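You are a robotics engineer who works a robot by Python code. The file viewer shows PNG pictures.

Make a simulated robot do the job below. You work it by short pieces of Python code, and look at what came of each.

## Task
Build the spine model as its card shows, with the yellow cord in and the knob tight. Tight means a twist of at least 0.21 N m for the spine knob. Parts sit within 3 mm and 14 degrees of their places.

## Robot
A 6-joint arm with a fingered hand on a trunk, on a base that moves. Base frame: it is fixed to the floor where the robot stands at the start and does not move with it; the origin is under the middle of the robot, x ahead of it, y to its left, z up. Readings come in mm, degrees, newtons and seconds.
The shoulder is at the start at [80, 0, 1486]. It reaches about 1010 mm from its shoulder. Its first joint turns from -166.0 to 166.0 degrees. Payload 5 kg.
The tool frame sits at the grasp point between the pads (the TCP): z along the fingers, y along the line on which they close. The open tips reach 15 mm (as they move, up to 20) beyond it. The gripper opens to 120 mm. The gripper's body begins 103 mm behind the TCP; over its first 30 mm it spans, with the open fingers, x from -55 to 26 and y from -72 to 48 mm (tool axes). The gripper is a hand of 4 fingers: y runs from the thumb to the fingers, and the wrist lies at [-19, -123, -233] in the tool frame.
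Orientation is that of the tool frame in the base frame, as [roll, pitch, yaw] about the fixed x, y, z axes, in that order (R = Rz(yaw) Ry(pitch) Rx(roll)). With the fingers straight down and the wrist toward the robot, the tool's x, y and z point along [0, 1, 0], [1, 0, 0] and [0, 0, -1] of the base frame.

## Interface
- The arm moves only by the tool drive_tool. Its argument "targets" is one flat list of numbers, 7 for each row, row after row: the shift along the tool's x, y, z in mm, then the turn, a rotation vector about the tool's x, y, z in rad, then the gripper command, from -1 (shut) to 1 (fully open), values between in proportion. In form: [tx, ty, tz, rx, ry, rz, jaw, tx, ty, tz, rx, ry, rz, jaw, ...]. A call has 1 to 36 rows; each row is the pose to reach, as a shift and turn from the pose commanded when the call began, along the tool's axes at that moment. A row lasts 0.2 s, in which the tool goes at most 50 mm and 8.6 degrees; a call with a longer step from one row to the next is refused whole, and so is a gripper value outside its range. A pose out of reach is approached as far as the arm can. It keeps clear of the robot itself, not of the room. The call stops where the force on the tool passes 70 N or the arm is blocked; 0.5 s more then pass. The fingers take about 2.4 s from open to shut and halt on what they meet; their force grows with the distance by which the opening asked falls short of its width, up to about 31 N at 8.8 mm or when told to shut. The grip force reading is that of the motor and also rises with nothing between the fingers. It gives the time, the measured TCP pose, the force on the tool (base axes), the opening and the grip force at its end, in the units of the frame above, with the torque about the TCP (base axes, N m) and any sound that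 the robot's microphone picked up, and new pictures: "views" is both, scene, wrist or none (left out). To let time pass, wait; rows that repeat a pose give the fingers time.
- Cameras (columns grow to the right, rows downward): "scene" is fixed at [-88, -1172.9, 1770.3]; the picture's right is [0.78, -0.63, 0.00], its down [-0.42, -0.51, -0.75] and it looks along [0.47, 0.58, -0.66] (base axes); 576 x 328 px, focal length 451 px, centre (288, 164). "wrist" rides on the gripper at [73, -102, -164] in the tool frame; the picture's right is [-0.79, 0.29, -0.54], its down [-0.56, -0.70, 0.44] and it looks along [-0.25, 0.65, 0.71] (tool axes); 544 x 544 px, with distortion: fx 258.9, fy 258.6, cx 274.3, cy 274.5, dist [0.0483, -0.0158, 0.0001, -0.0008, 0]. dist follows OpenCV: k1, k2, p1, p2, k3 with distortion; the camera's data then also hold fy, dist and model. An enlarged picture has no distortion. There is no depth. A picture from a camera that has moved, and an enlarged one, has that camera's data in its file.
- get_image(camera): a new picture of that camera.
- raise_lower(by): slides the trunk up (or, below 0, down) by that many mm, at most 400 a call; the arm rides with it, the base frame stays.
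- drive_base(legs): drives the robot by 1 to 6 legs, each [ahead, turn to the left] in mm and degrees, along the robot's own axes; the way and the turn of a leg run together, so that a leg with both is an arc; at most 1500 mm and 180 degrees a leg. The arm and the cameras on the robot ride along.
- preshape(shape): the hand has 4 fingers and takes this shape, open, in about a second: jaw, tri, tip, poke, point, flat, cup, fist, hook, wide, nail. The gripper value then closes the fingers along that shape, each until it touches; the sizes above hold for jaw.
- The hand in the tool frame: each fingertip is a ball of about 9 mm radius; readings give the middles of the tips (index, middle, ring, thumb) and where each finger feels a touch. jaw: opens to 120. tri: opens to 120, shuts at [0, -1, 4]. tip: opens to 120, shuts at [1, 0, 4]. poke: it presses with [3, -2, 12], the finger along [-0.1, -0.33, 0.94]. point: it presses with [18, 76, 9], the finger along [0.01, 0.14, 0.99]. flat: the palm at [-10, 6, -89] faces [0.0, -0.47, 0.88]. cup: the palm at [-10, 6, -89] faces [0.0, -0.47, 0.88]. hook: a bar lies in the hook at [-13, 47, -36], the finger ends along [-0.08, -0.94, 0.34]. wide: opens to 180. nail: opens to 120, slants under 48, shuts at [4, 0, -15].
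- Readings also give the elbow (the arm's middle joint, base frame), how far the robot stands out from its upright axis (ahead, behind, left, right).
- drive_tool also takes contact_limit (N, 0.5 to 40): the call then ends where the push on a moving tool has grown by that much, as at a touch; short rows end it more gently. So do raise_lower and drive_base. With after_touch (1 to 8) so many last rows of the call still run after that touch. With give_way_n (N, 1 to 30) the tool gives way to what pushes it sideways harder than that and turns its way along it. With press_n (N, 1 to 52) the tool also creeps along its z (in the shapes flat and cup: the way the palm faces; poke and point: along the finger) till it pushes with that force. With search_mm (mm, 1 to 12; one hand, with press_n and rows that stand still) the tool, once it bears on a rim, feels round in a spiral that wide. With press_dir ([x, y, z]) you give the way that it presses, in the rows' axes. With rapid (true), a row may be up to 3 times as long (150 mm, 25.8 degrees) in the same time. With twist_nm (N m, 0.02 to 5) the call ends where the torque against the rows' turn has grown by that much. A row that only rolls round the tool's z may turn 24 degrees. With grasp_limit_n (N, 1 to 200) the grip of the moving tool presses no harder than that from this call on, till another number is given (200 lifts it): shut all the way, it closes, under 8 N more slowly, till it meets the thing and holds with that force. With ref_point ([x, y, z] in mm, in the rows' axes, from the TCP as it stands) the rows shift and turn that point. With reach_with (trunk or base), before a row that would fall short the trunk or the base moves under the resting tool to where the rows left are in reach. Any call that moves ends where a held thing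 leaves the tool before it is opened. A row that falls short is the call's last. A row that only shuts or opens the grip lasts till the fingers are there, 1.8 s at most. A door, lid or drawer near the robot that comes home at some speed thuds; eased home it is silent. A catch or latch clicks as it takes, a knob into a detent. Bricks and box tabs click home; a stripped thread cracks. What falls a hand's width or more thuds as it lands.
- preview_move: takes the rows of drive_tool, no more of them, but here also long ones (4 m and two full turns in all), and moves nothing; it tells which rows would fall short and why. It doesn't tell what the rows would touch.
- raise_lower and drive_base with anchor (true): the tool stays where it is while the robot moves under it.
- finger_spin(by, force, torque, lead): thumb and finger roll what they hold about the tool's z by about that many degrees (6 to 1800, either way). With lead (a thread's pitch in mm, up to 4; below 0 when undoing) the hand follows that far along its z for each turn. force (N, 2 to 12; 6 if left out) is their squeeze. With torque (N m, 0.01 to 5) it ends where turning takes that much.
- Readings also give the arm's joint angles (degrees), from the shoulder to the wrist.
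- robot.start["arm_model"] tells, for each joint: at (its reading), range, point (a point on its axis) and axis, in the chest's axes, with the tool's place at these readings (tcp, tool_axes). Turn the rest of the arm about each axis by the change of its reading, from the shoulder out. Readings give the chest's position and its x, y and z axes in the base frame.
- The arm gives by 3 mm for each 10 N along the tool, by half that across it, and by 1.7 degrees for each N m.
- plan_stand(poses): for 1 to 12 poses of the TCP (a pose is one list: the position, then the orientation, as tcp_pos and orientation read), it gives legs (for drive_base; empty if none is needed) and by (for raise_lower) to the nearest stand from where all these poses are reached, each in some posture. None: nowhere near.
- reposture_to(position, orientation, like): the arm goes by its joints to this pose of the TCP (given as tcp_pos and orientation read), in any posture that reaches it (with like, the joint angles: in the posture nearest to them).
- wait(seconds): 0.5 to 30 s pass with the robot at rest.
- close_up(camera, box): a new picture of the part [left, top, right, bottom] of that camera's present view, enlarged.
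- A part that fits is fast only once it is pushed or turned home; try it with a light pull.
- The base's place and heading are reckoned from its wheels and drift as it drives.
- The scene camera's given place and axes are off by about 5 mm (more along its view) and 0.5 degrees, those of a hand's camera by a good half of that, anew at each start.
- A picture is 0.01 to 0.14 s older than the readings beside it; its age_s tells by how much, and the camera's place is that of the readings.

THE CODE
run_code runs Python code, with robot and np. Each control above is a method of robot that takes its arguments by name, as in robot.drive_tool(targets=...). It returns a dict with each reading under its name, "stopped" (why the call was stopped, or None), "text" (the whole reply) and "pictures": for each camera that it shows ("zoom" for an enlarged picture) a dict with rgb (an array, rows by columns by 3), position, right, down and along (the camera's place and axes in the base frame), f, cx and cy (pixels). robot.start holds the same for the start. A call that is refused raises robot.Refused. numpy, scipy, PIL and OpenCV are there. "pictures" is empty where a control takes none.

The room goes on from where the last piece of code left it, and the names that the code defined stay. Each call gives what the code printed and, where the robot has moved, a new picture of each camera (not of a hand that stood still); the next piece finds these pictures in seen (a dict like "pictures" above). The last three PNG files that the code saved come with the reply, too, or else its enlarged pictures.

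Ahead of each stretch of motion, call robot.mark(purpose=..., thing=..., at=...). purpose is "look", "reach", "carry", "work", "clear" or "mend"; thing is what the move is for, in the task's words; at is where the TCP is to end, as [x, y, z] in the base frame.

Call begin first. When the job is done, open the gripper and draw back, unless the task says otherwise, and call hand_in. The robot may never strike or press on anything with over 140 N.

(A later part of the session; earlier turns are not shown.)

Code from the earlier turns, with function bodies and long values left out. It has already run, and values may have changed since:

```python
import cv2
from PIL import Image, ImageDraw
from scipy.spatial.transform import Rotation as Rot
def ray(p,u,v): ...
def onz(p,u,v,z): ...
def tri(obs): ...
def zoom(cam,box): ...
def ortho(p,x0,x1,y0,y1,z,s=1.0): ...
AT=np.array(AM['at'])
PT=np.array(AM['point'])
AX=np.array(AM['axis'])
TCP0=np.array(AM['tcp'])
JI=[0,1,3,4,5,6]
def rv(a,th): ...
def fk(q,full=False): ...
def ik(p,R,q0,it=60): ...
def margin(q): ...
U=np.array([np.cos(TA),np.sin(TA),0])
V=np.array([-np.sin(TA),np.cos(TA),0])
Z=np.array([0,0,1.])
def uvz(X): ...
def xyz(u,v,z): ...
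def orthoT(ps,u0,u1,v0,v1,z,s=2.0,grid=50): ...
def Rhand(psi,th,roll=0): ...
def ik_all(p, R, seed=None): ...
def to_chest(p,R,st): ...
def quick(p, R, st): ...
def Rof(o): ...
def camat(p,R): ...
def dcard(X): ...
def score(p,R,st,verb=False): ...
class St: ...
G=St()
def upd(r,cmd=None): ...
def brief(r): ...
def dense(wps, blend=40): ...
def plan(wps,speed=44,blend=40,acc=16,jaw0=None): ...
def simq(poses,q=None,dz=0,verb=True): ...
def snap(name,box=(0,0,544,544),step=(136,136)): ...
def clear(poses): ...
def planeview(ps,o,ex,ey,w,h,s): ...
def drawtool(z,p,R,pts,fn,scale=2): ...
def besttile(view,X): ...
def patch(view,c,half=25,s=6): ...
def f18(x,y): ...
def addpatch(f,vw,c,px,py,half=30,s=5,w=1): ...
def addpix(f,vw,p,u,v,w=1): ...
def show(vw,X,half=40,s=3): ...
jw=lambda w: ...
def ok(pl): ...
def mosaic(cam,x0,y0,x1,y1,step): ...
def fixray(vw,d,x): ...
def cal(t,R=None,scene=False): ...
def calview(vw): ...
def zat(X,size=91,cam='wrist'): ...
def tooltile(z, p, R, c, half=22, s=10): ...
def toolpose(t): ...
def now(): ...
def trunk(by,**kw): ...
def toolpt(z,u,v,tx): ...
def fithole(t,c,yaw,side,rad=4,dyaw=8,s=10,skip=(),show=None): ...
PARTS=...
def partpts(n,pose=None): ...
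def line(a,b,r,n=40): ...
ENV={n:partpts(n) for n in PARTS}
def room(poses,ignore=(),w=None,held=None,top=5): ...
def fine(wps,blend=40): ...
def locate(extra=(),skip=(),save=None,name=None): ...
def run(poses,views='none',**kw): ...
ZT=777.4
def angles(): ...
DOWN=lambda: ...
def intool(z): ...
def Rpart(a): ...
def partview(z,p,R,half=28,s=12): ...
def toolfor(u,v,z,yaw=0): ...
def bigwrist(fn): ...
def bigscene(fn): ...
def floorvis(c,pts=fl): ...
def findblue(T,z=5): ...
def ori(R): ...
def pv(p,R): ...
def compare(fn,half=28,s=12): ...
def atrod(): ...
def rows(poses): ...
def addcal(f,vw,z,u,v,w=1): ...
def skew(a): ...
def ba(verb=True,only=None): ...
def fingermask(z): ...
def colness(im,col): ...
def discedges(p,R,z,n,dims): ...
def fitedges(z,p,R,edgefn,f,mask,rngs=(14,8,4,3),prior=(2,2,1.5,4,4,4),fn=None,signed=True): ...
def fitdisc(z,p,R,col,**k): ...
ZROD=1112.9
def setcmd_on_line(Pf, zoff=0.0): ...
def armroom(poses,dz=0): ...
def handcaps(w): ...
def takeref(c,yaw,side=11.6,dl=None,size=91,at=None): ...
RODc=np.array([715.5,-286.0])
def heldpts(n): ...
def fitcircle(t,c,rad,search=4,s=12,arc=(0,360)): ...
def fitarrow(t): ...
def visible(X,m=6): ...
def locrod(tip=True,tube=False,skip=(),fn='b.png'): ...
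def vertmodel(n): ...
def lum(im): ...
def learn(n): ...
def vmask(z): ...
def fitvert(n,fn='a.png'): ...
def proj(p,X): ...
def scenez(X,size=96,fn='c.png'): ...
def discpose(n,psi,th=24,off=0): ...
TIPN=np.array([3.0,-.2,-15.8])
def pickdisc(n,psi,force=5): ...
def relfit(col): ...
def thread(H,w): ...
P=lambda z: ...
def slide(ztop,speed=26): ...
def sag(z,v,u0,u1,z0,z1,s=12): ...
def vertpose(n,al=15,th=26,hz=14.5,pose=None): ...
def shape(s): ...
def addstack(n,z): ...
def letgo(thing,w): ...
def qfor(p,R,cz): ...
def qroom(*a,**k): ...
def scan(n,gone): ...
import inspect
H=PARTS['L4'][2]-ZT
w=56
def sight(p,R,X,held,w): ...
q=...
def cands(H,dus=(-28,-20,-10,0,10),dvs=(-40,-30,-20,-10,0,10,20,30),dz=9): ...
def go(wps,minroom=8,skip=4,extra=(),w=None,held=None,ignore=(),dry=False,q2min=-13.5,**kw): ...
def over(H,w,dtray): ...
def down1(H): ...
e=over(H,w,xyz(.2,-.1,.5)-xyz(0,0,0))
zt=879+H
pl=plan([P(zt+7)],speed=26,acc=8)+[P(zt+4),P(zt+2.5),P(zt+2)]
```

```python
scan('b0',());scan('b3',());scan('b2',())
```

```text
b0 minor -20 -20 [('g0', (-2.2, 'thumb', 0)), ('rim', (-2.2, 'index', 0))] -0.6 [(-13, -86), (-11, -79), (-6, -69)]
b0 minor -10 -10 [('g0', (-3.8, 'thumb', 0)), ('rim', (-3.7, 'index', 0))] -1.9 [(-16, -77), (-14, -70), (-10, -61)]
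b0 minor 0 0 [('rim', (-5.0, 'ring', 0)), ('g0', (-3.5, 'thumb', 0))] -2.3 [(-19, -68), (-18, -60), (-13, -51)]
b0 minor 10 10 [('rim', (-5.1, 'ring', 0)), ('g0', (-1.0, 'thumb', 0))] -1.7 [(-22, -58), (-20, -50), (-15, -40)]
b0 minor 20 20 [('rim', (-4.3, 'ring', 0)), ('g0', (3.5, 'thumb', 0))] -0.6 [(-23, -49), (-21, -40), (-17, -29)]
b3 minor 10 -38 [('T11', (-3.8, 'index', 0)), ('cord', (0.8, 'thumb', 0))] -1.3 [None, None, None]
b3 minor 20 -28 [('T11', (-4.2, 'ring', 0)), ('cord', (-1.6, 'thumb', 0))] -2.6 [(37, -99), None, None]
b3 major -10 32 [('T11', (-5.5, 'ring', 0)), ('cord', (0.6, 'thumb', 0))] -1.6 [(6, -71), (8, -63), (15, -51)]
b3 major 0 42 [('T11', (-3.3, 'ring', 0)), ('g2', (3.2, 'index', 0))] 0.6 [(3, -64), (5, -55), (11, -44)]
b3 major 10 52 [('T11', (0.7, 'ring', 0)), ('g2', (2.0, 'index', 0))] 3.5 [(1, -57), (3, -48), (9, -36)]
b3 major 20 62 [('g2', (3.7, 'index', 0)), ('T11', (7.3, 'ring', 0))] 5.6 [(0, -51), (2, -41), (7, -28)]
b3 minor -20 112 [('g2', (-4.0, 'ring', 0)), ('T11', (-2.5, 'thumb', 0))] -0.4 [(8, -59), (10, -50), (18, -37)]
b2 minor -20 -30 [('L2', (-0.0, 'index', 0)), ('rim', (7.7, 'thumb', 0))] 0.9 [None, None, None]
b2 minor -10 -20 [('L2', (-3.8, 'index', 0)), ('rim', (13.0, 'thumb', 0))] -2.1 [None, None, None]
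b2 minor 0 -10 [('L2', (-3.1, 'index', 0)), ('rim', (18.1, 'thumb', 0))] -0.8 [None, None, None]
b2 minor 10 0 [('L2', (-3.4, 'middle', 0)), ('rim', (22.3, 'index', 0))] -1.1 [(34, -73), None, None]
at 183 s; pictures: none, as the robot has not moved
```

```python
G.shape='nail'
scan('b0',());scan('b3',());scan('b2',())
for psi in(10,20,70,80):
    for z in(1135,915):
        R=Rhand(psi,24);p=xyz(*RODc,z)-R@TIPN;print(psi,z,[None if (q:=qfor(p,R,cz)) is None else np.round(q[[1,3,4,5,6]]).tolist() for cz in(1420,1484,1536)],qroom([(p,R,jw(44))],top=3)[1])
G.shape='tip'
```

```text
b0 minor -20 -20 [('g0', (-4.6, 'thumb', 0)), ('rim', (1.1, 'ring', 0))] -0.6 [(-13, -86), (-11, -79), (-6, -69)]
b0 minor -10 -10 [('g0', (-5.0, 'thumb', 0)), ('rim', (-1.0, 'ring', 0))] -1.0 [(-16, -77), (-14, -70), (-10, -61)]
b0 minor 0 0 [('g0', (-4.8, 'thumb', 0)), ('rim', (-3.1, 'ring', 0))] -1.1 [(-19, -68), (-18, -60), (-13, -51)]
b0 minor 10 10 [('g0', (-4.8, 'thumb', 0)), ('rim', (-3.3, 'ring', 0))] -0.9 [(-22, -58), (-20, -50), (-15, -40)]
b0 minor 20 20 [('rim', (-2.5, 'ring', 0)), ('g0', (-1.7, 'thumb', 0))] 1.3 [(-23, -49), (-21, -40), (-17, -29)]
b0 major -20 70 [('rim', (-5.8, 'thumb', 0)), ('g1', (11.6, 'index', 0))] -1.8 [(-14, -66), (-12, -58), (-8, -48)]
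b0 major -10 80 [('rim', (-5.9, 'thumb', 0)), ('g1', (6.8, 'index', 0))] -2.0 [(-10, -73), (-9, -66), (-4, -56)]
b0 major 0 90 [('rim', (-6.0, 'thumb', 0)), ('g1', (5.0, 'index', 0))] -2.1 [(-6, -81), (-5, -73), (0, -63)]
b0 major 10 100 [('rim', (-5.7, 'thumb', 0)), ('g1', (6.1, 'index', 0))] -1.9 [(-2, -87), (-1, -79), (3, -69)]
b0 major 20 110 [('rim', (-5.9, 'thumb', 0)), ('g1', (8.8, 'middle', 0))] -1.9 [(1, -93), (2, -85), (8, -74)]
b3 major 10 52 [('T11', (0.7, 'ring', 0)), ('cord', (3.1, 'thumb', 0))] 3.7 [(1, -57), (3, -48), (9, -36)]
b3 major 20 62 [('g2', (5.1, 'index', 0)), ('T11', (7.3, 'ring', 0))] 8.5 [(0, -51), (2, -41), (7, -28)]
b3 minor -20 112 [('g2', (-2.3, 'ring', 0)), ('T11', (-1.8, 'thumb', 0))] 0.2 [(8, -59), (10, -50), (18, -37)]
b2 minor -20 -30 [('L2', (0.5, 'index', 0)), ('rim', (3.5, 'thumb', 0))] 2.9 [None, None, None]
b2 minor -10 -20 [('L2', (-3.1, 'index', 0)), ('rim', (10.9, 'thumb', 0))] 0.4 [None, None, None]
b2 minor 0 -10 [('L2', (-1.4, 'index', 0)), ('rim', (19.2, 'thumb', 0))] 1.9 [None, None, None]
b2 minor 10 0 [('L2', (-1.4, 'middle', 0)), ('rim', (24.7, 'index', 0))] 1.3 [(34, -73), None, None]
b2 minor 20 10 [('L2', (-5.1, 'middle', 0)), ('rim', (20.2, 'index', 0))] -1.6 [(28, -69), (38, -56), None]
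b2 major -20 60 [('L2', (-4.4, 'ring', 0)), ('rim', (-2.9, 'index', 0))] -1.7 [(16, -43), (20, -30), None]
b2 major -10 70 [('rim', (-4.5, 'index', 0)), ('L2', (-1.9, 'ring', 0))] -0.9 [(17, -42), (21, -29), None]
b2 major 0 80 [('rim', (-5.0, 'index', 0)), ('L2', (2.1, 'ring', 0))] -1.6 [(19, -43), (23, -31), None]
b2 major 10 90 [('rim', (-5.3, 'index', 0)), ('L2', (7.9, 'ring', 0))] -1.7 [(22, -47), (27, -35), None]
b2 major 20 100 [('rim', (-5.0, 'index', 0)), ('L2', (11.2, 'ring', 0))] -1.3 [(27, -51), (35, -38), None]
10 1135 [[22.0, 126.0, -14.0, -106.0, 47.0], [15.0, 122.0, -13.0, -96.0, 50.0], [11.0, 118.0, -13.0, -87.0, 52.0]] [('rod', (24.2, 'index', 0)), ('card', (148.5, 'index', 0)), ('stack', (246.1, 'index', 0))]
10 915 [[5.0, 107.0, -14.0, -70.0, 56.0], [3.0, 97.0, -16.0, -60.0, 59.0], [3.0, 89.0, -17.0, -52.0, 62.0]] [('rod', (10.2, 'middle', 0)), ('stack', (27.0, 'index', 0)), ('card', (106.8, 'index', 0))]
20 1135 [[22.0, 126.0, -4.0, -105.0, 40.0], [15.0, 122.0, -4.0, -94.0, 40.0], [11.0, 118.0, -4.0, -86.0, 41.0]] [('rod', (24.2, 'index', 0)), ('card', (144.6, 'index', 0)), ('stack', (246.2, 'index', 0))]
20 915 [[5.0, 107.0, -4.0, -68.0, 42.0], [3.0, 97.0, -5.0, -58.0, 43.0], [3.0, 89.0, -5.0, -49.0, 44.0]] [('rod', (10.2, 'middle', 0)), ('stack', (27.2, 'index', 0)), ('card', (100.5, 'index', 0))]
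70 1135 [[31.0, 109.0, 38.0, -109.0, 1.0], [25.0, 106.0, 36.0, -102.0, -5.0], [21.0, 102.0, 36.0, -95.0, -9.0]] [('rod', (24.1, 'index', 0)), ('card', (127.4, 'index', 0)), ('stack', (246.4, 'index', 0))]
70 915 [[17.0, 90.0, 36.0, -82.0, -18.0], [16.0, 81.0, 37.0, -74.0, -25.0], [17.0, 71.0, 39.0, -67.0, -31.0]] [('rod', (10.0, 'middle', 0)), ('stack', (28.8, 'index', 0)), ('card', (68.3, 'index', 0))]
80 1135 [[34.0, 103.0, 43.0, -111.0, -7.0], [28.0, 100.0, 41.0, -105.0, -13.0], [25.0, 96.0, 40.0, -99.0, -18.0]] [('rod', (24.1, 'index', 0)), ('card', (125.9, 'index', 0)), ('stack', (246.4, 'index', 0))]
80 915 [[21.0, 84.0, 40.0, -87.0, -28.0], [20.0, 74.0, 40.0, -79.0, -35.0], [21.0, 64.0, 42.0, -72.0, -41.0]] [('rod', (10.0, 'middle', 0)), ('stack', (28.9, 'index', 0)), ('card', (65.1, 'index', 0))]
at 183 s; pictures: none, as the robot has not moved
```

```python
seen_=set()
for l in G.log:
    if l.get('shape')=='nail':
        k=(round(l['width']),round(l['gripper_force']))
        if k not in seen_: seen_.add(k);print(l['time_s'],l['width'],l['gripper_force'],l['fingertips'][0],l['fingertips'][3],l.get('touch'))
print(robot.start['text'][:3000] if 'text' in robot.start else robot.start.keys())
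```

```text
36.3 109.5 0.0 [-0.3, 68.4, 3.1] [-0.3, -69.3, 2.9] None
44.0 41.4 0.0 [2.9, 30.0, -15.8] [1.7, -31.4, -17.5] None
58.3 39.7 0.1 [3.1, 28.6, -15.4] [3.1, -29.6, -16.2] [[-2.5, 22.9, -6.3], None, None, [-3.1, -31.0, -6.6]]
59.4 27.4 3.2 [3.2, 20.9, -14.5] [3.5, -25.3, -17.0] [[2.7, 14.7, -15.3], None, None, [1.0, -19.8, -12.8]]
60.7 26.2 3.3 [4.3, 20.0, -13.7] [2.8, -25.0, -16.8] [[3.1, 13.8, -15.5], None, None, [3.0, -17.1, -15.6]]
77.8 25.0 2.8 [4.3, 20.0, -13.7] [2.8, -23.6, -15.7] [[2.9, 13.6, -12.9], None, None, [3.0, -17.5, -12.8]]
86.8 24.6 4.9 [4.3, 20.0, -13.7] [2.9, -22.4, -15.8] [[1.9, 15.5, -10.3], None, None, [1.8, -16.6, -12.7]]
90.2 41.9 0.1 [3.0, 30.3, -13.7] [2.7, -32.1, -17.1] None
94.6 61.5 0.0 [0.1, 40.5, -4.1] [1.3, -41.6, -4.8] None
122.9 108.8 0.0 [0.0, 65.8, 4.1] [-0.6, -67.9, 2.8] None
130.7 23.3 4.9 [4.7, 20.4, -13.9] [3.3, -23.5, -16.8] [[-1.1, 14.3, -7.2], None, None, [-0.7, -17.1, -6.9]]
131.9 22.2 2.8 [4.7, 20.4, -13.9] [3.3, -23.5, -16.8] [[-2.1, 14.4, -7.2], None, None, [-2.4, -17.3, -7.0]]
135.6 22.8 3.2 [4.7, 20.4, -13.9] [2.4, -23.4, -15.3] [[-0.1, 14.2, -6.2], None, None, [-2.3, -17.2, -6.8]]
144.7 22.7 3.5 [4.8, 19.6, -13.4] [2.4, -24.1, -16.5] [[-1.8, 13.6, -6.9], None, None, [-2.2, -16.3, -7.5]]
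time_s: 0.0
tcp_pos: [255.7, -547.8, 1024.8]
orientation: [180.0, 0.0, 90.0]
contact_force: [0.3, 0.6, -0.2]
ft_torque: [0.04, 0.01, -0.04]
width: 119.7
gripper_force: 0.0
shape: jaw
fingertips: [[7.8, 67.6, 4.2], [-13.5, 68.4, 5.4], [-36.2, 68.7, 0.2], [0.1, -69.1, 1.9]]
joint angles: [84.7, 31.1, 0.0, 82.7, 38.5, -105.8, -71.2]
elbow: [103.6, -242.2, 1154.7]
trunk travel left (down, up): [-765.0, 75.0]
robot x, y, heading: [2.5, 1.5, 0.0]
stands out: [348.0, 296.0, 338.0, 617.0]
chest position: [0.7, 0.2, 1485.0]
chest axes: [[1.0, 0.0, 0.0], [0.0, 1.0, 0.0002], [0.0, -0.0002, 1.0]]
at 183 s; pictures: none, as the robot has not moved
```

```python
run([(G.cmd[0]-Z*1.5,G.cmd[1],-1),(G.cmd[0]-Z*2.8,G.cmd[1],-1)])
robot.mark(purpose='clear',thing='vertebra L4',at=list(G.cmd[0]-V*55+Z*30))
shape('nail');addstack('L4',904.4)
pg,Rg=discpose('b3',54);p0,R0=G.cmd
wps=[(p0-V*58+Z*34-U*4,R0,1,25),(xyz(612,-342,950),Rhand(96,25),jw(100),50),(xyz(612,-195,935),Rhand(85,24),jw(75),60),(xyz(715,60,890),Rhand(62,24),jw(50),80),(pg+Z*45,Rg,jw(45),20),(pg+Z*24,Rg,jw(45))]
robot.mark(purpose='reach',thing='blue disc',at=list(pg))
if go(wps,minroom=5): locate(extra=('b3',),save='a.png');scenez(xyz(*RODc,880),64)
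```

```text
t 183.6 uvz [ 701.6 -291.   899.4] ori [179.6, -27.3, 84.6] F [0.9, 0.6, 2.5] T [0.02, -0.03, 0.01] w 55.8 gf 9.1 q [51.7, 40.5, 0.0, 28.7, 45.2, -80.7, -69.7] stopped None
    fingertips: [[1.6, 34.2, 5.0], [-10.4, -2.7, -68.9], [-34.1, -5.2, -77.2], [1.4, -38.0, 3.6]]
    touch: [[1.5, 29.2, 5.2], -, -, [0.9, -33.8, 2.8]]
    joints allow a turn about the tool's z of: [140.0, 0.0]
rows 21 ikerr 0.0001 maxstep 41.2 min [-31.7 -10.    0.   56.6 -37.5 -85.2 -73.2] max [ 56.   24.9   0.  110.9  35.1 -63.1  74.9] end [-31.7  17.8   0.   56.6 -37.5 -63.9  74.9]
arm room [('rod', (80, 0)), ('cord', (176, 20)), ('rim', (185, 20))]
room [('b3', (22.6, 'index', 60)), ('cord', (22.9, 'thumb', 60)), ('T11', (28.2, 'ring', 60)), ('stack', (28.4, 'index', 0)), ('rod', (29.0, 'index', 14))]
t 185.8 uvz [ 691.6 -332.2  924.2] ori [179.6, -27.3, 84.4] F [-0.1, 0.4, 0.7] T [0.01, 0.0, -0.03] w 111.9 gf 0.0 q [54.9, 51.0, 0.0, 11.6, 45.2, -77.9, -76.6] stopped None
    fingertips: [[-0.4, 65.3, 3.8], [-11.8, -4.1, -54.4], [-33.3, -7.8, -65.0], [-0.3, -70.1, 1.7]]
    out of reach, approached as far as the arm can: row 3 (row 3: the arm is stretched; short by 11.0 mm and 0.0 degrees)
    joints allow a turn about the tool's z of: [0.0, 0.0]
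at 186 s; pictures: scene, wrist
```

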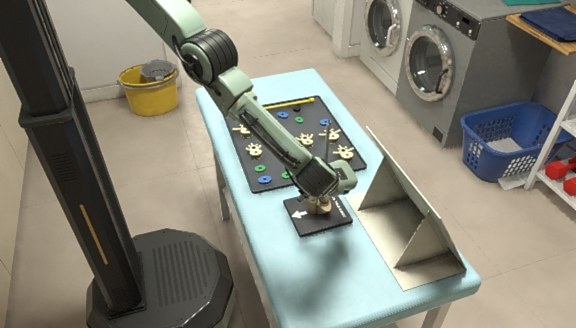

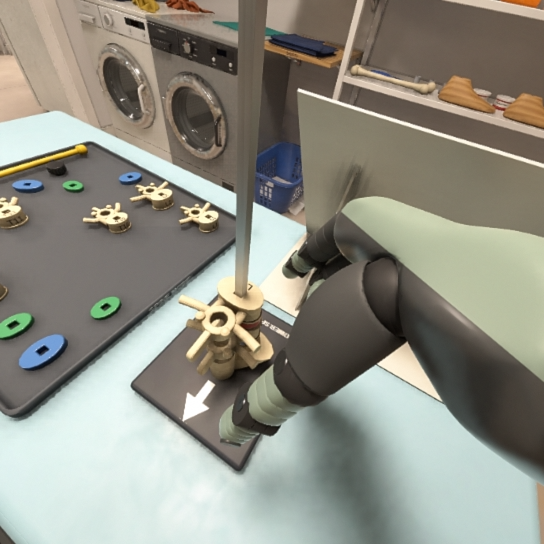

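```python
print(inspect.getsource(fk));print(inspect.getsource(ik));print(robot.start['arm_model'].keys() if hasattr(robot.start['arm_model'],'keys') else robot.start['arm_model'])
print([n for n in ('R0','p0','ps0','ax0','q0') if n in globals()])
import types
for n,f in list(globals().items()):
    if isinstance(f,types.FunctionType):
        u=[x for x in f.__code__.co_names if x in('R0','p0','H','E','w','p','R','e','Q','pl','z','q','s','u','c')and x in globals()]
        import dis
        g={i.argval for i in dis.get_instructions(f) if i.opname=='LOAD_GLOBAL'}&{'R0','p0','H','E','w','p','R','e','Q','pl','z','q','s','u','c','HP','zt','pg','Rg','row','names'}
        if g: print(n,g)
```

```text
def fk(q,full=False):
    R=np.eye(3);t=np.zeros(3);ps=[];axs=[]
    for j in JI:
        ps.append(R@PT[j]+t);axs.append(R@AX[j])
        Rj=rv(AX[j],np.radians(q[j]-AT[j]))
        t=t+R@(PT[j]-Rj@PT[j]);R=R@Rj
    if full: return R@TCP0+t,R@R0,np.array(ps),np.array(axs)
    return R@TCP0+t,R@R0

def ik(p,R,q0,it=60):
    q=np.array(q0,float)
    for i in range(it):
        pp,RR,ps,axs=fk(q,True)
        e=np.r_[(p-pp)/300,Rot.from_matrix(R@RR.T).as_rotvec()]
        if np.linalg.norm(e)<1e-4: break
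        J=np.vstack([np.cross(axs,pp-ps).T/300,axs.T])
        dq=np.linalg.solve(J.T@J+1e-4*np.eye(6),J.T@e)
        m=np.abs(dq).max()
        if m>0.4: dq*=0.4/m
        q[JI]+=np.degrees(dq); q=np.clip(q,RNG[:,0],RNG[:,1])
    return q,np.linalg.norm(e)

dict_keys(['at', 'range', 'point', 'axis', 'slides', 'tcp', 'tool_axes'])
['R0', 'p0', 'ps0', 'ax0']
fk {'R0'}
at 186 s; pictures: none, as the robot has not moved
```

```python
ta=np.array(robot.start['arm_model']['tool_axes'])
for cand in(ta,ta.T):
    R0=cand;pp,RR=fk(G.q);err=np.degrees(Rot.from_matrix(G.cR@RR@G.R.T).magnitude());print(G.cR@pp+G.cp-G.p,err)
    if err<2: RTOOL0=cand.copy()
def fk(q,full=False):
    R=np.eye(3);t=np.zeros(3);ps=[];axs=[]
    for j in JI:
        ps.append(R@PT[j]+t);axs.append(R@AX[j])
        Rj=rv(AX[j],np.radians(q[j]-AT[j]))
        t=t+R@(PT[j]-Rj@PT[j]);R=R@Rj
    if full: return R@TCP0+t,R@RTOOL0,np.array(ps),np.array(axs)
    return R@TCP0+t,R@RTOOL0
def go(wps,minroom=8,skip=4,extra=(),w=None,held=None,ignore=(),dry=False,q2min=-13.5,**kw):
    pk={k:kw.pop(k) for k in('speed','acc','blend') if k in kw};pk.setdefault('acc',11)
    pl=plan(wps,**pk);Q=armroom(pl);m=room(fine(wps,pk.get('blend',40))[skip::2],w=w,held=held,ignore=ignore)
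    if m<minroom: print('NOT RUN: too near');return False
    if Q[:,1].min()<min(q2min,G.q[1]-.3) or Q[:,5].min()<-114.6 or Q[:,3].min()<min(22,G.q[3]-1): print('NOT RUN: joint guard',np.round(Q[:,1]),np.round(Q[:,3]),np.round(Q[:,5]));return False
    if len(pl)>36 or not ok((pl+list(extra))[:36]): print('NOT RUN');return False
    if dry: print('dry ok');return False
    r=run(pl,**kw);return r['stopped'] is None and 'out of reach' not in r['text']
wps=[(xyz(612,-345,960),Rhand(94,25),jw(100),50),(xyz(612,-195,940),Rhand(85,24),jw(75),60),(xyz(715,60,890),Rhand(62,24),jw(50),80),(pg+Z*45,Rg,jw(45),20),(pg+Z*24,Rg,jw(45))]
go(wps,minroom=5,dry=True);print(qfor(pg,Rg,G.cp[2]))
```

```text
[-1.8  0.2  0.3] 0.20350305786484127
[-1.8  0.2  0.3] 0.20350305786484127
rows 19 ikerr 5.0788 maxstep 120.3 min [ -26.6  -10.7    0.     2.   -35.7 -115.  -172. ] max [ 54.7 124.    0.  120.9 144.6 -41.1  91.2] end [-26.6   5.3   0.   67.8 -35.7 -41.1  91.2]
arm room [('L3', (139, 18)), ('cord', (157, 18)), ('T11', (159, 18))]
room [('b3', (22.6, 'index', 55)), ('cord', (22.9, 'thumb', 55)), ('stack', (24.7, 'index', 0)), ('T11', (28.2, 'ring', 55)), ('rod', (28.3, 'index', 0))]
NOT RUN: joint guard [124. 124. 124. 124. 124. 124. 124. 124. 124. 124.   4. -11. -10.  -8.  -5.  -1.   2.   5.   5.] [  2.   2.   2.   2.   2.   2.   2.   2.   2.   2. 121. 102.  99.  95.  89.  82.  76.  71.  68.] [-115.  -84.  -48.  -86. -114. -115. -115.  -93.  -75.  -41.  -61.  -50.  -46.  -45.  -44.  -44.  -44.  -43.  -41.]
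[-26.6   7.1   0.   61.  -39.4 -37.1  96.1]
at 186 s; pictures: none, as the robot has not moved
```

```python
def simq(poses,q=None,dz=0,verb=True):
    q=G.q.copy() if q is None else q;Q=[];worst=0;step=0
    for p,R,j in poses:
        q0=q.copy()
        if q0[3]<30: q0[1]-=(30-q0[3])*.55;q0[3]=30
        q2,e=ik(G.cR.T@(p-G.cp-dz*Z),G.cR.T@R,q0)
        if e>1e-3: q2=q.copy();q2[3]=0
        step=max(step,np.abs(q2-q).max());q=q2;Q.append(q);worst=max(worst,e)
    Q=np.array(Q)
    if verb: print('rows',len(Q),'ikerr',round(worst,4),'maxstep',round(step,1),'min',Q.min(0),'max',Q.max(0),'end',Q[-1])
    return Q
wps=[(xyz(612,-340,965),Rhand(90,25),jw(100),50),(xyz(615,-195,940),Rhand(85,24),jw(75),60),(xyz(715,60,890),Rhand(62,24),jw(50),80),(pg+Z*45,Rg,jw(45),20),(pg+Z*24,Rg,jw(45))]
if go(wps,minroom=5): locate(extra=('b3',),save='a.png');scenez(xyz(*RODc,880),64)
```

```text
rows 19 ikerr 0.0001 maxstep 19.6 min [-26.6 -10.6   0.   31.2 -35.7 -93.6 -68.5] max [ 60.9  42.    0.  103.3  44.3 -41.1  91.2] end [-26.6   5.3   0.   67.8 -35.7 -41.1  91.2]
arm room [('L3', (139, 18)), ('rod', (154, 0)), ('cord', (157, 18))]
room [('b3', (22.5, 'index', 55)), ('cord', (22.8, 'thumb', 55)), ('stack', (25.4, 'index', 0)), ('rod', (27.3, 'index', 0)), ('T11', (28.1, 'ring', 55))]
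t 192.7 uvz [762.4 219.1 796. ] ori [179.8, -23.9, 34.1] F [0.3, 0.2, 1.4] T [0.03, -0.01, 0.02] w 41.4 gf 0.1 q [-26.2, 5.3, 0.0, 68.0, -35.3, -40.9, 90.2] stopped None
    fingertips: [[2.6, 27.8, -16.1], [-11.3, -3.7, -58.5], [-32.9, -7.5, -69.0], [2.4, -29.3, -16.5]]
    joints allow a turn about the tool's z of: [110.0, -20.0]
cmd [757.9 221.3 796.4] read [762.4 219.1 796. ] cam [761.9 218.7 796.9] rot cam-cmd [-0.16, -0.07, 0.21]
delta [ 1.1 -0.7  0.1] world tool [763. 218. 797.] minus cmd [ 5.  -3.2  0.5] [('T11', 0.4, np.float64(-90.0)), ('b3', 0.28, np.float64(40.5))]
at 193 s; pictures: scene, wrist, a.png, c.png
```

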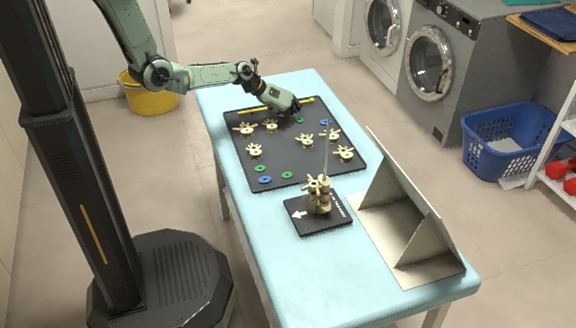

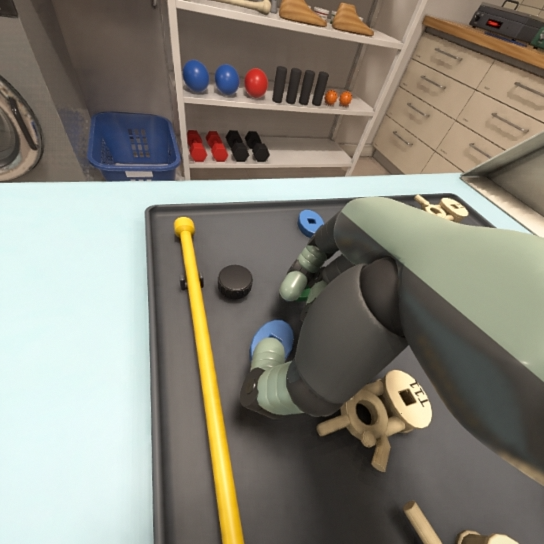

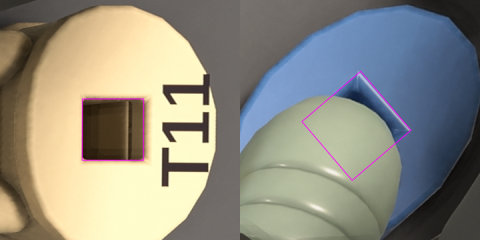

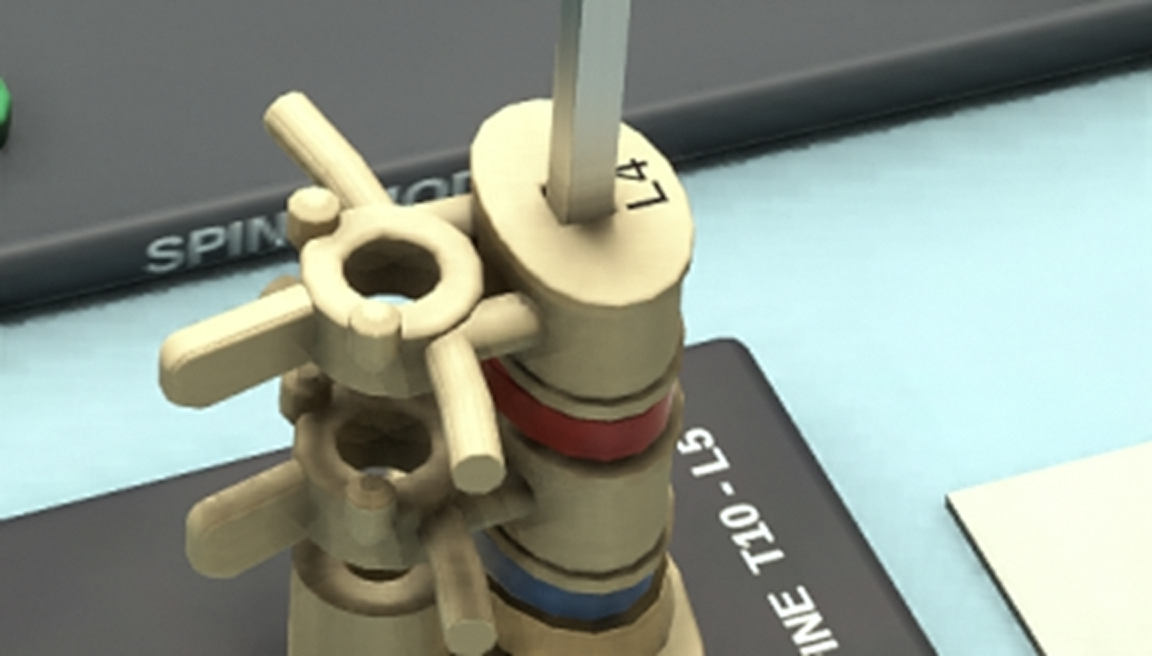

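```python
G.cmd=(G.wp.copy(),G.cmd[1])
for w_ in(48,51): room([(pg,Rg,jw(w_))],ignore=('b3',),top=3)
run([(pg+Z*h,Rg,jw(49)) for h in (19,15,13)]);locate(extra=('b3',))
T=np.array(G.r['fingertips']);print([uvz(G.wp+G.tR@T[k])-np.array(PARTS['b3'][:3]) for k in(0,3)])
z=zat(xyz(*PARTS['b3'][:3]),130);Image.fromarray(cv2.resize(z['rgb'],None,fx=2,fy=2,interpolation=cv2.INTER_CUBIC)).save('a.png');scenez(xyz(*PARTS['b3'][:3]),64)
```

```text
room [('T11', (2.1, 'ring', 0)), ('g2', (3.8, 'index', 0)), ('cord', (5.0, 'thumb', 0))]
room [('T11', (2.1, 'ring', 0)), ('g2', (3.0, 'index', 0)), ('cord', (4.2, 'thumb', 0))]
t 193.7 uvz [755.9 225.  784.7] ori [179.8, -23.8, 34.1] F [0.2, 0.0, 0.1] T [0.0, -0.01, 0.03] w 49.1 gf 0.0 q [-27.3, 5.6, 0.0, 65.6, -37.4, -39.9, 93.3] stopped None
    fingertips: [[2.1, 33.1, -13.5], [-10.4, -3.9, -55.6], [-33.1, -7.7, -66.3], [2.1, -33.9, -15.1]]
    joints allow a turn about the tool's z of: [100.0, -30.0]
cmd [757.9 221.3 785.4] read [755.9 225.  784.7] cam [756.6 223.8 785.5] rot cam-cmd [-0.23, 0.04, 0.28]
delta [ 0.3 -0.4 -0. ] world tool [756.9 223.4 785.4] minus cmd [-1.   2.1 -0. ] [('b2', 0.52, np.float64(80.2)), ('b3', 0.6, np.float64(41.6))]
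[array([ 26.1, -17.2,  11.9]), array([-28.6,  21.4,  13.2])]
at 194 s; pictures: scene, wrist, a.png, c.png
```

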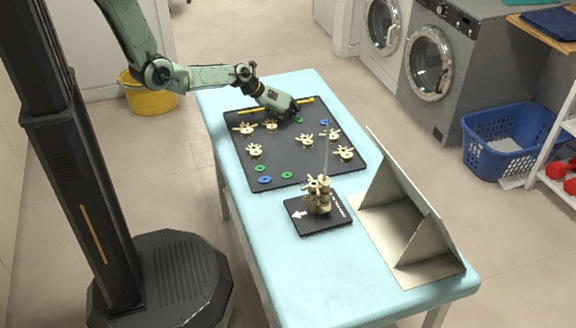

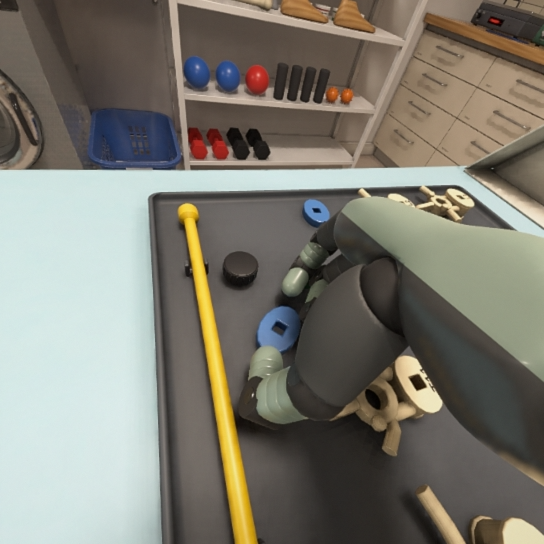

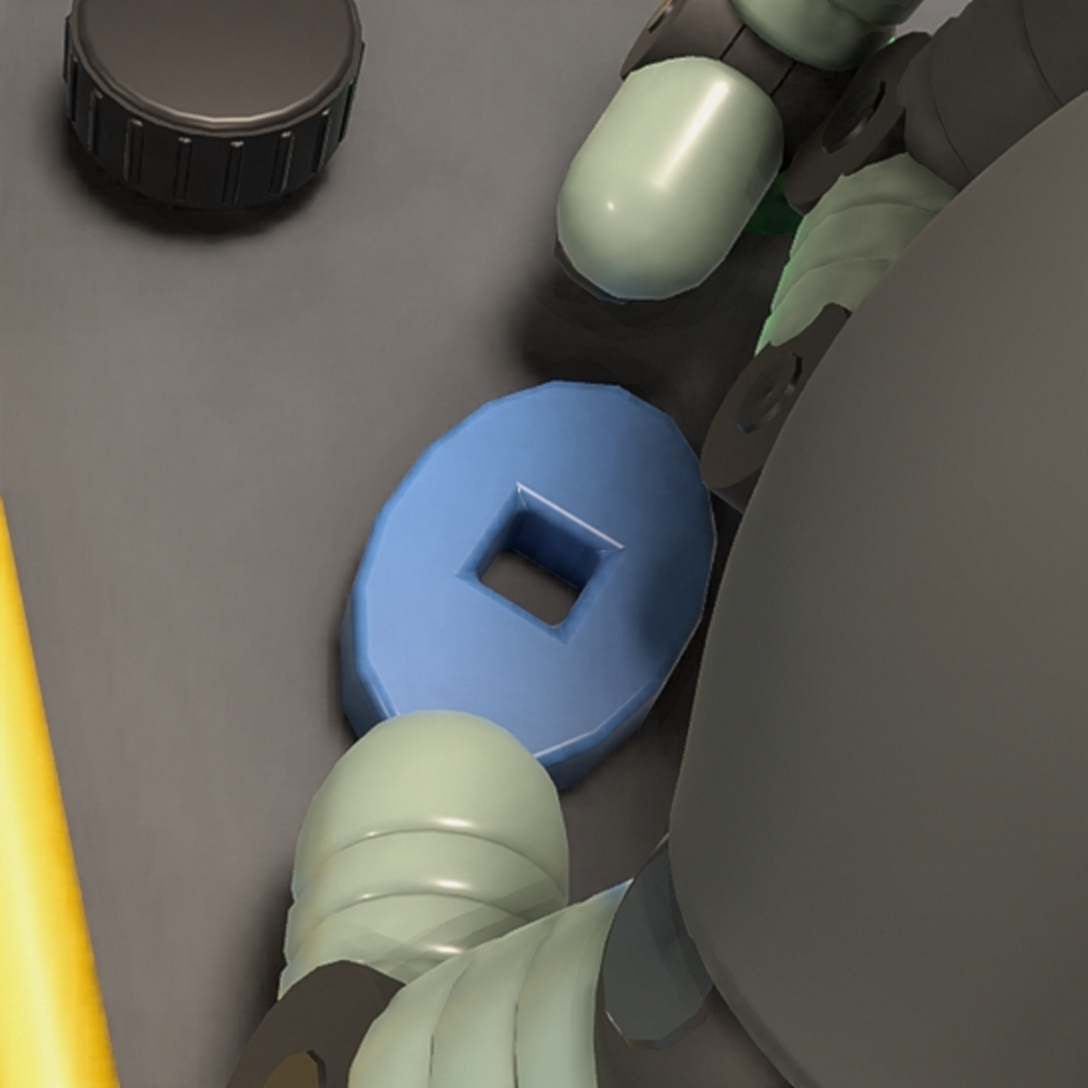

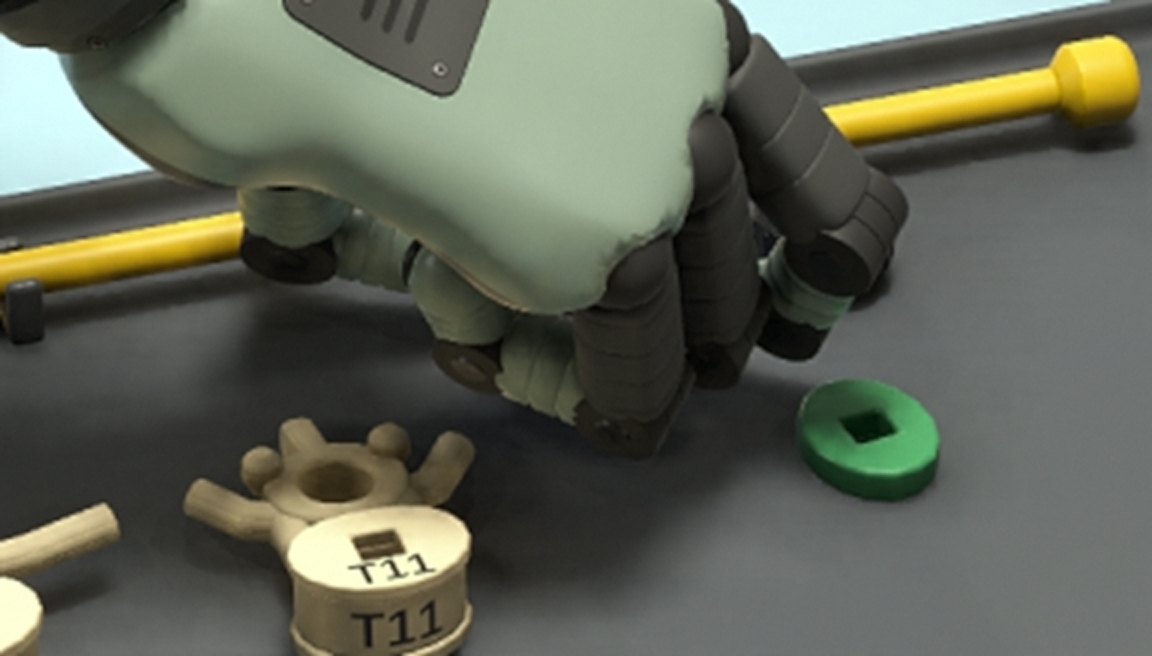

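```python
G.cmd=(G.wp.copy(),G.cmd[1]);pg,Rg=discpose('b3',52.5);pg=pg+Rg[:,1]*.5;j=G.jaw
run([(pg+Z*h,Rg,j) for h in (10.5,7,4.5,3.5)])
run([(G.cmd[0],Rg,j)]*2+[(G.cmd[0],Rg,-1)]*3,press_n=2.5,press_dir=DOWN(),grasp_limit_n=5);angles()
locate(skip=('b3',));takeref(PARTS['b3'][:3],41.6)
G.cmd=(G.wp.copy(),Rg);print('tips over tray',[round(float((G.wp+G.tR@np.array(G.r['fingertips'][k]))[2]-ZT),1) for k in(0,3)])
z=zat(xyz(*PARTS['b3'][:3]),110);Image.fromarray(cv2.resize(z['rgb'],None,fx=2,fy=2,interpolation=cv2.INTER_CUBIC)).save('a.png');scenez(xyz(*PARTS['b3'][:3]),64)
```

```text
t 194.9 uvz [756.  222.8 776. ] ori [179.9, -23.9, 32.2] F [-0.8, -0.4, 0.3] T [0.0, -0.03, 0.02] w 49.1 gf 0.2 q [-27.7, 6.6, 0.0, 62.6, -40.1, -39.6, 97.9] stopped None
    fingertips: [[1.7, 33.5, -13.7], [-10.4, -3.9, -55.6], [-33.1, -7.7, -66.3], [2.1, -33.9, -15.1]]
    joints allow a turn about the tool's z of: [90.0, -30.0]
t 197.1 uvz [755.9 222.6 773.1] ori [179.9, -23.9, 32.2] F [0.0, -0.5, 2.6] T [0.01, 0.05, 0.02] w 37.6 gf 5.1 q [-27.7, 6.8, 0.0, 61.8, -40.6, -39.2, 98.5] stopped None
    mean force: [-0.34, -0.21, 1.25]
    fingertips: [[3.9, 28.8, -14.9], [-11.4, -3.1, -66.6], [-32.9, -6.6, -76.5], [3.3, -28.8, -17.5]]
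    touch: [[2.5, 21.5, -12.4], -, -, [1.6, -21.9, -11.9]]
    joints allow a turn about the tool's z of: [90.0, -30.0]
index normal down deg 21.4 len 7.8 contact rel tcp [ 15.4 -15.3  12.4]
thumb normal down deg 39.8 len 9.0 contact rel tcp [-19.4  10.7  11.5]
cmd [755.9 222.6 773.1] read [755.9 222.6 773.1] cam [756.1 223.  773.3] rot cam-cmd [-0.04, -0.02, -0.09]
delta [ 0.3 -0.6  0.9] world tool [756.3 222.5 774.2] minus cmd [ 0.4 -0.1  1.1] [('b2', 0.04, np.float64(80.7))]
ref [755.2 218.8 786.8] 41.9
in tool [  1.9   1.4 -13. ]
tips over tray [12.0, 14.1]
at 197 s; pictures: scene, wrist, a.png, c.png
```

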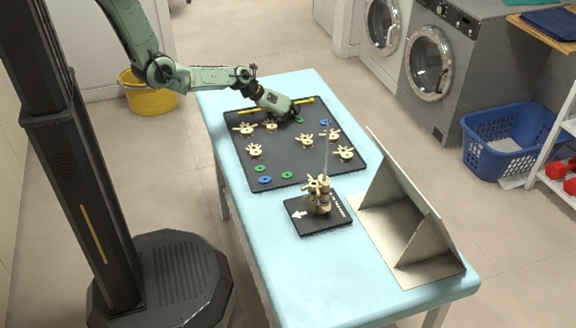

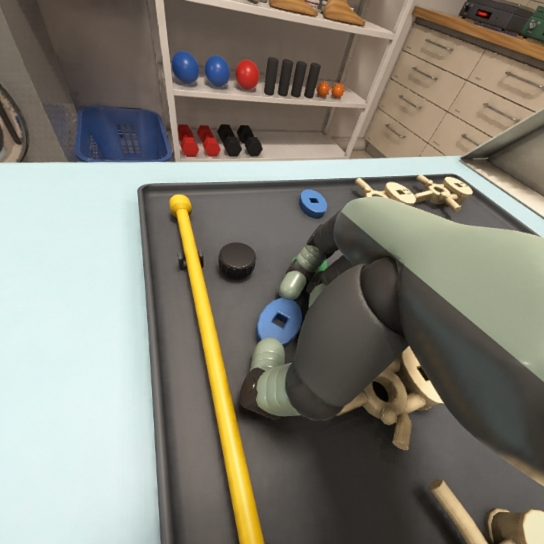

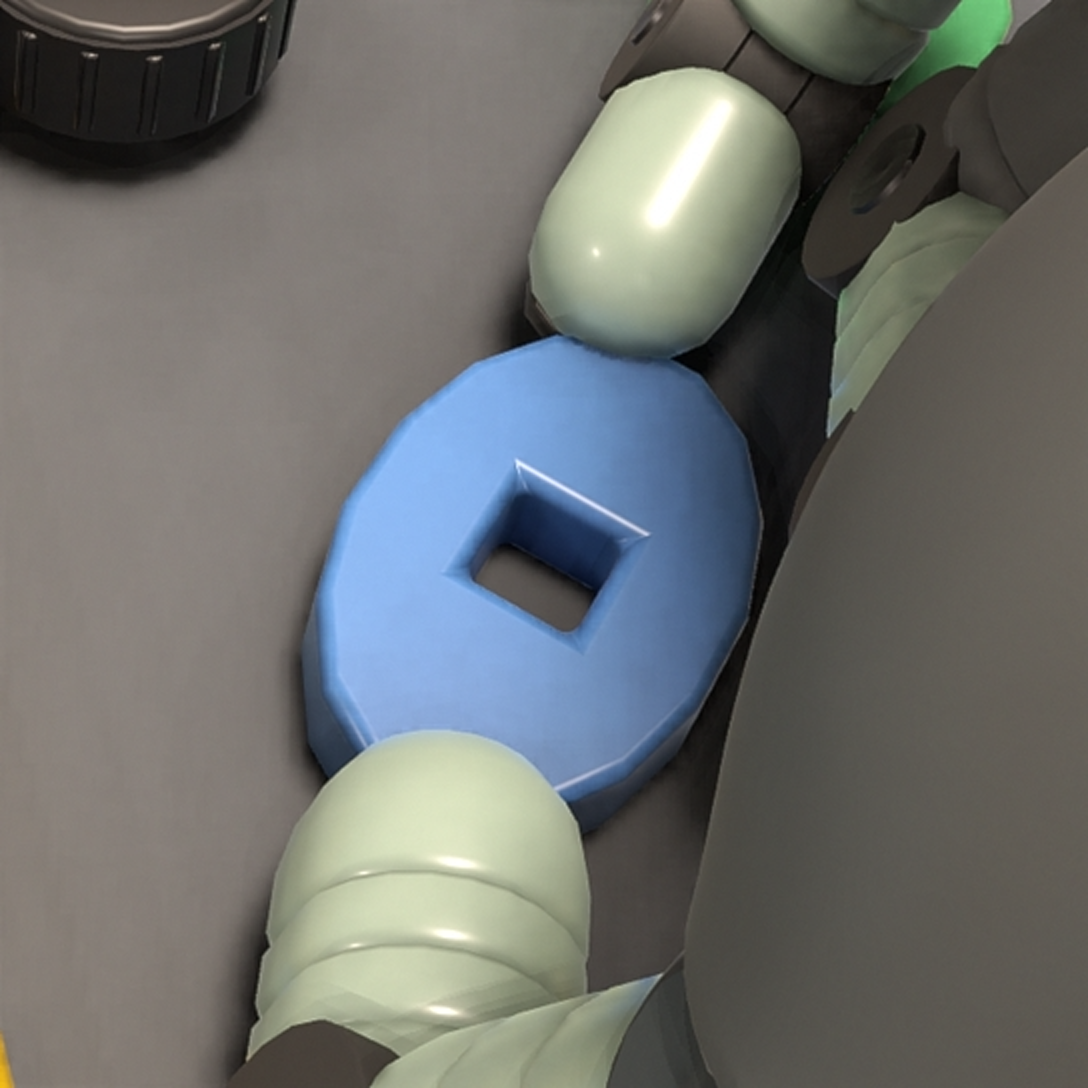

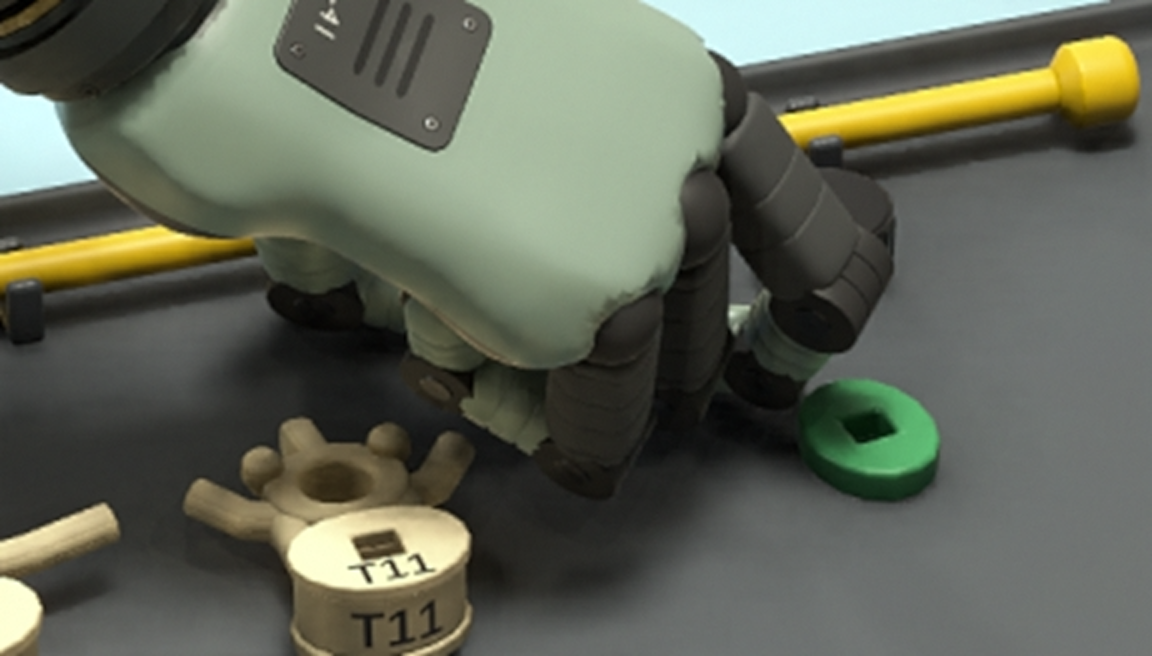

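```python
ENV.pop('b3');robot.mark(purpose='carry',thing='blue disc',at=list(toolfor(*RODc,914.4)[0]))
pa=G.cmd[0].copy();run([(pa+Z*h,Rg,-1) for h in(5,13,21,29,35)]);angles();compare('a.png');p,R=relfit('b');print(p,G.ref['p'],np.degrees(Rot.from_matrix(G.ref['R'].T@R).as_rotvec()))
```

```text
t 198.5 uvz [753.9 222.  807.6] ori [179.8, -23.8, 32.1] F [0.0, -0.1, 0.6] T [-0.01, 0.0, 0.0] w 37.4 gf 5.0 q [-27.7, 4.2, 0.0, 71.5, -35.7, -44.7, 92.0] stopped None
    fingertips: [[3.9, 28.8, -14.9], [-11.4, -3.1, -66.6], [-32.9, -6.6, -76.5], [3.3, -28.8, -17.5]]
    touch: [[2.4, 22.4, -12.7], -, -, [2.5, -22.4, -11.9]]
    joints allow a turn about the tool's z of: [120.0, -30.0]
index normal down deg 22.4 len 6.9 contact rel tcp [ 15.9 -16.   12.7]
thumb normal down deg 39.4 len 8.5 contact rel tcp [-19.3  11.7  11.8]
cmd [756.3 222.5 809.2] read [753.9 222.  807.6] cam [756.1 221.1 808.1] rot cam-cmd [-0.14, 0.03, -0.16]
  fit shift [0.14, 0.26, 0.0] turn [0.0, -0.0, -2.2] n 106 med px 0.87
  fit shift [-0.17, 0.9, 1.42] turn [1.7, -0.3, 2.0] n 108 med px 0.34
[  2.7   0.2 -14.2] [  1.9   1.4 -13. ] [ 1.7 -0.3 -0.2]
at 198 s; pictures: scene, wrist, a.png
```

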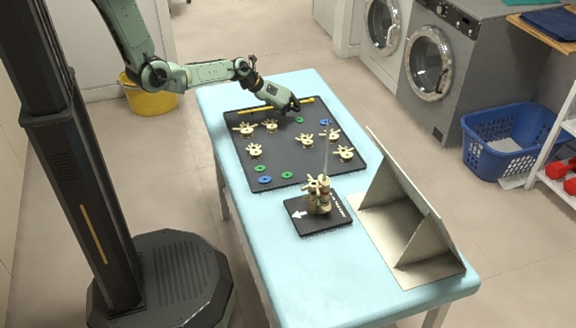

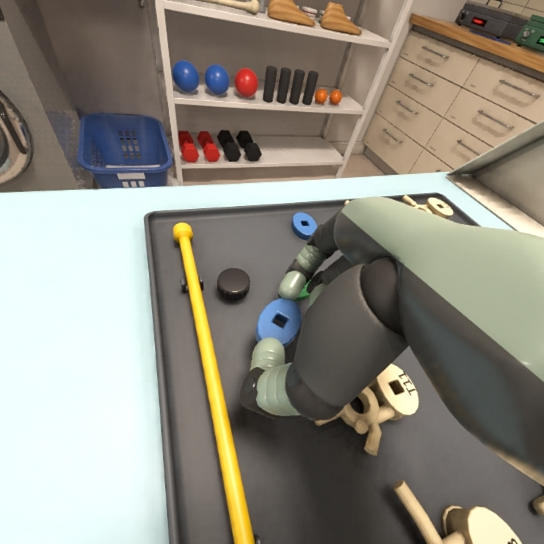

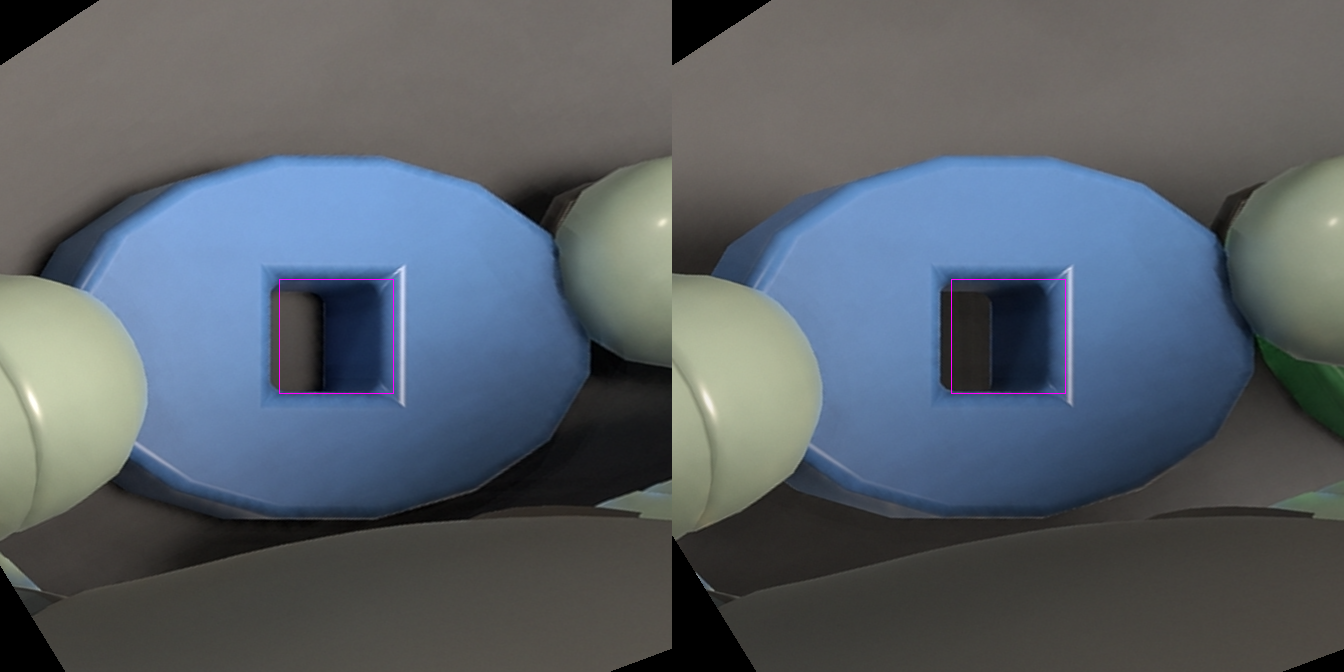

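```python
def flatfit(p,R,dz=0):
    c=camat(np.zeros(3),np.eye(3))['position'];n=G.ref['R'][:,2];d=p-c
    return c+d*((G.ref['p']+n*dz-c)@n)/(d@n),R
G.hp,G.hR=flatfit(p,G.ref['R']);print(G.hp);H=10;HP=heldpts('b3');w=40
cands(H,dus=(-40,-30,-20,-10,0,20,30),dvs=(-20,-10,0,10,20,30,40),dz=10)
```

```text
[  2.1   1.1 -12.9]
at 198 s; pictures: a.png
```

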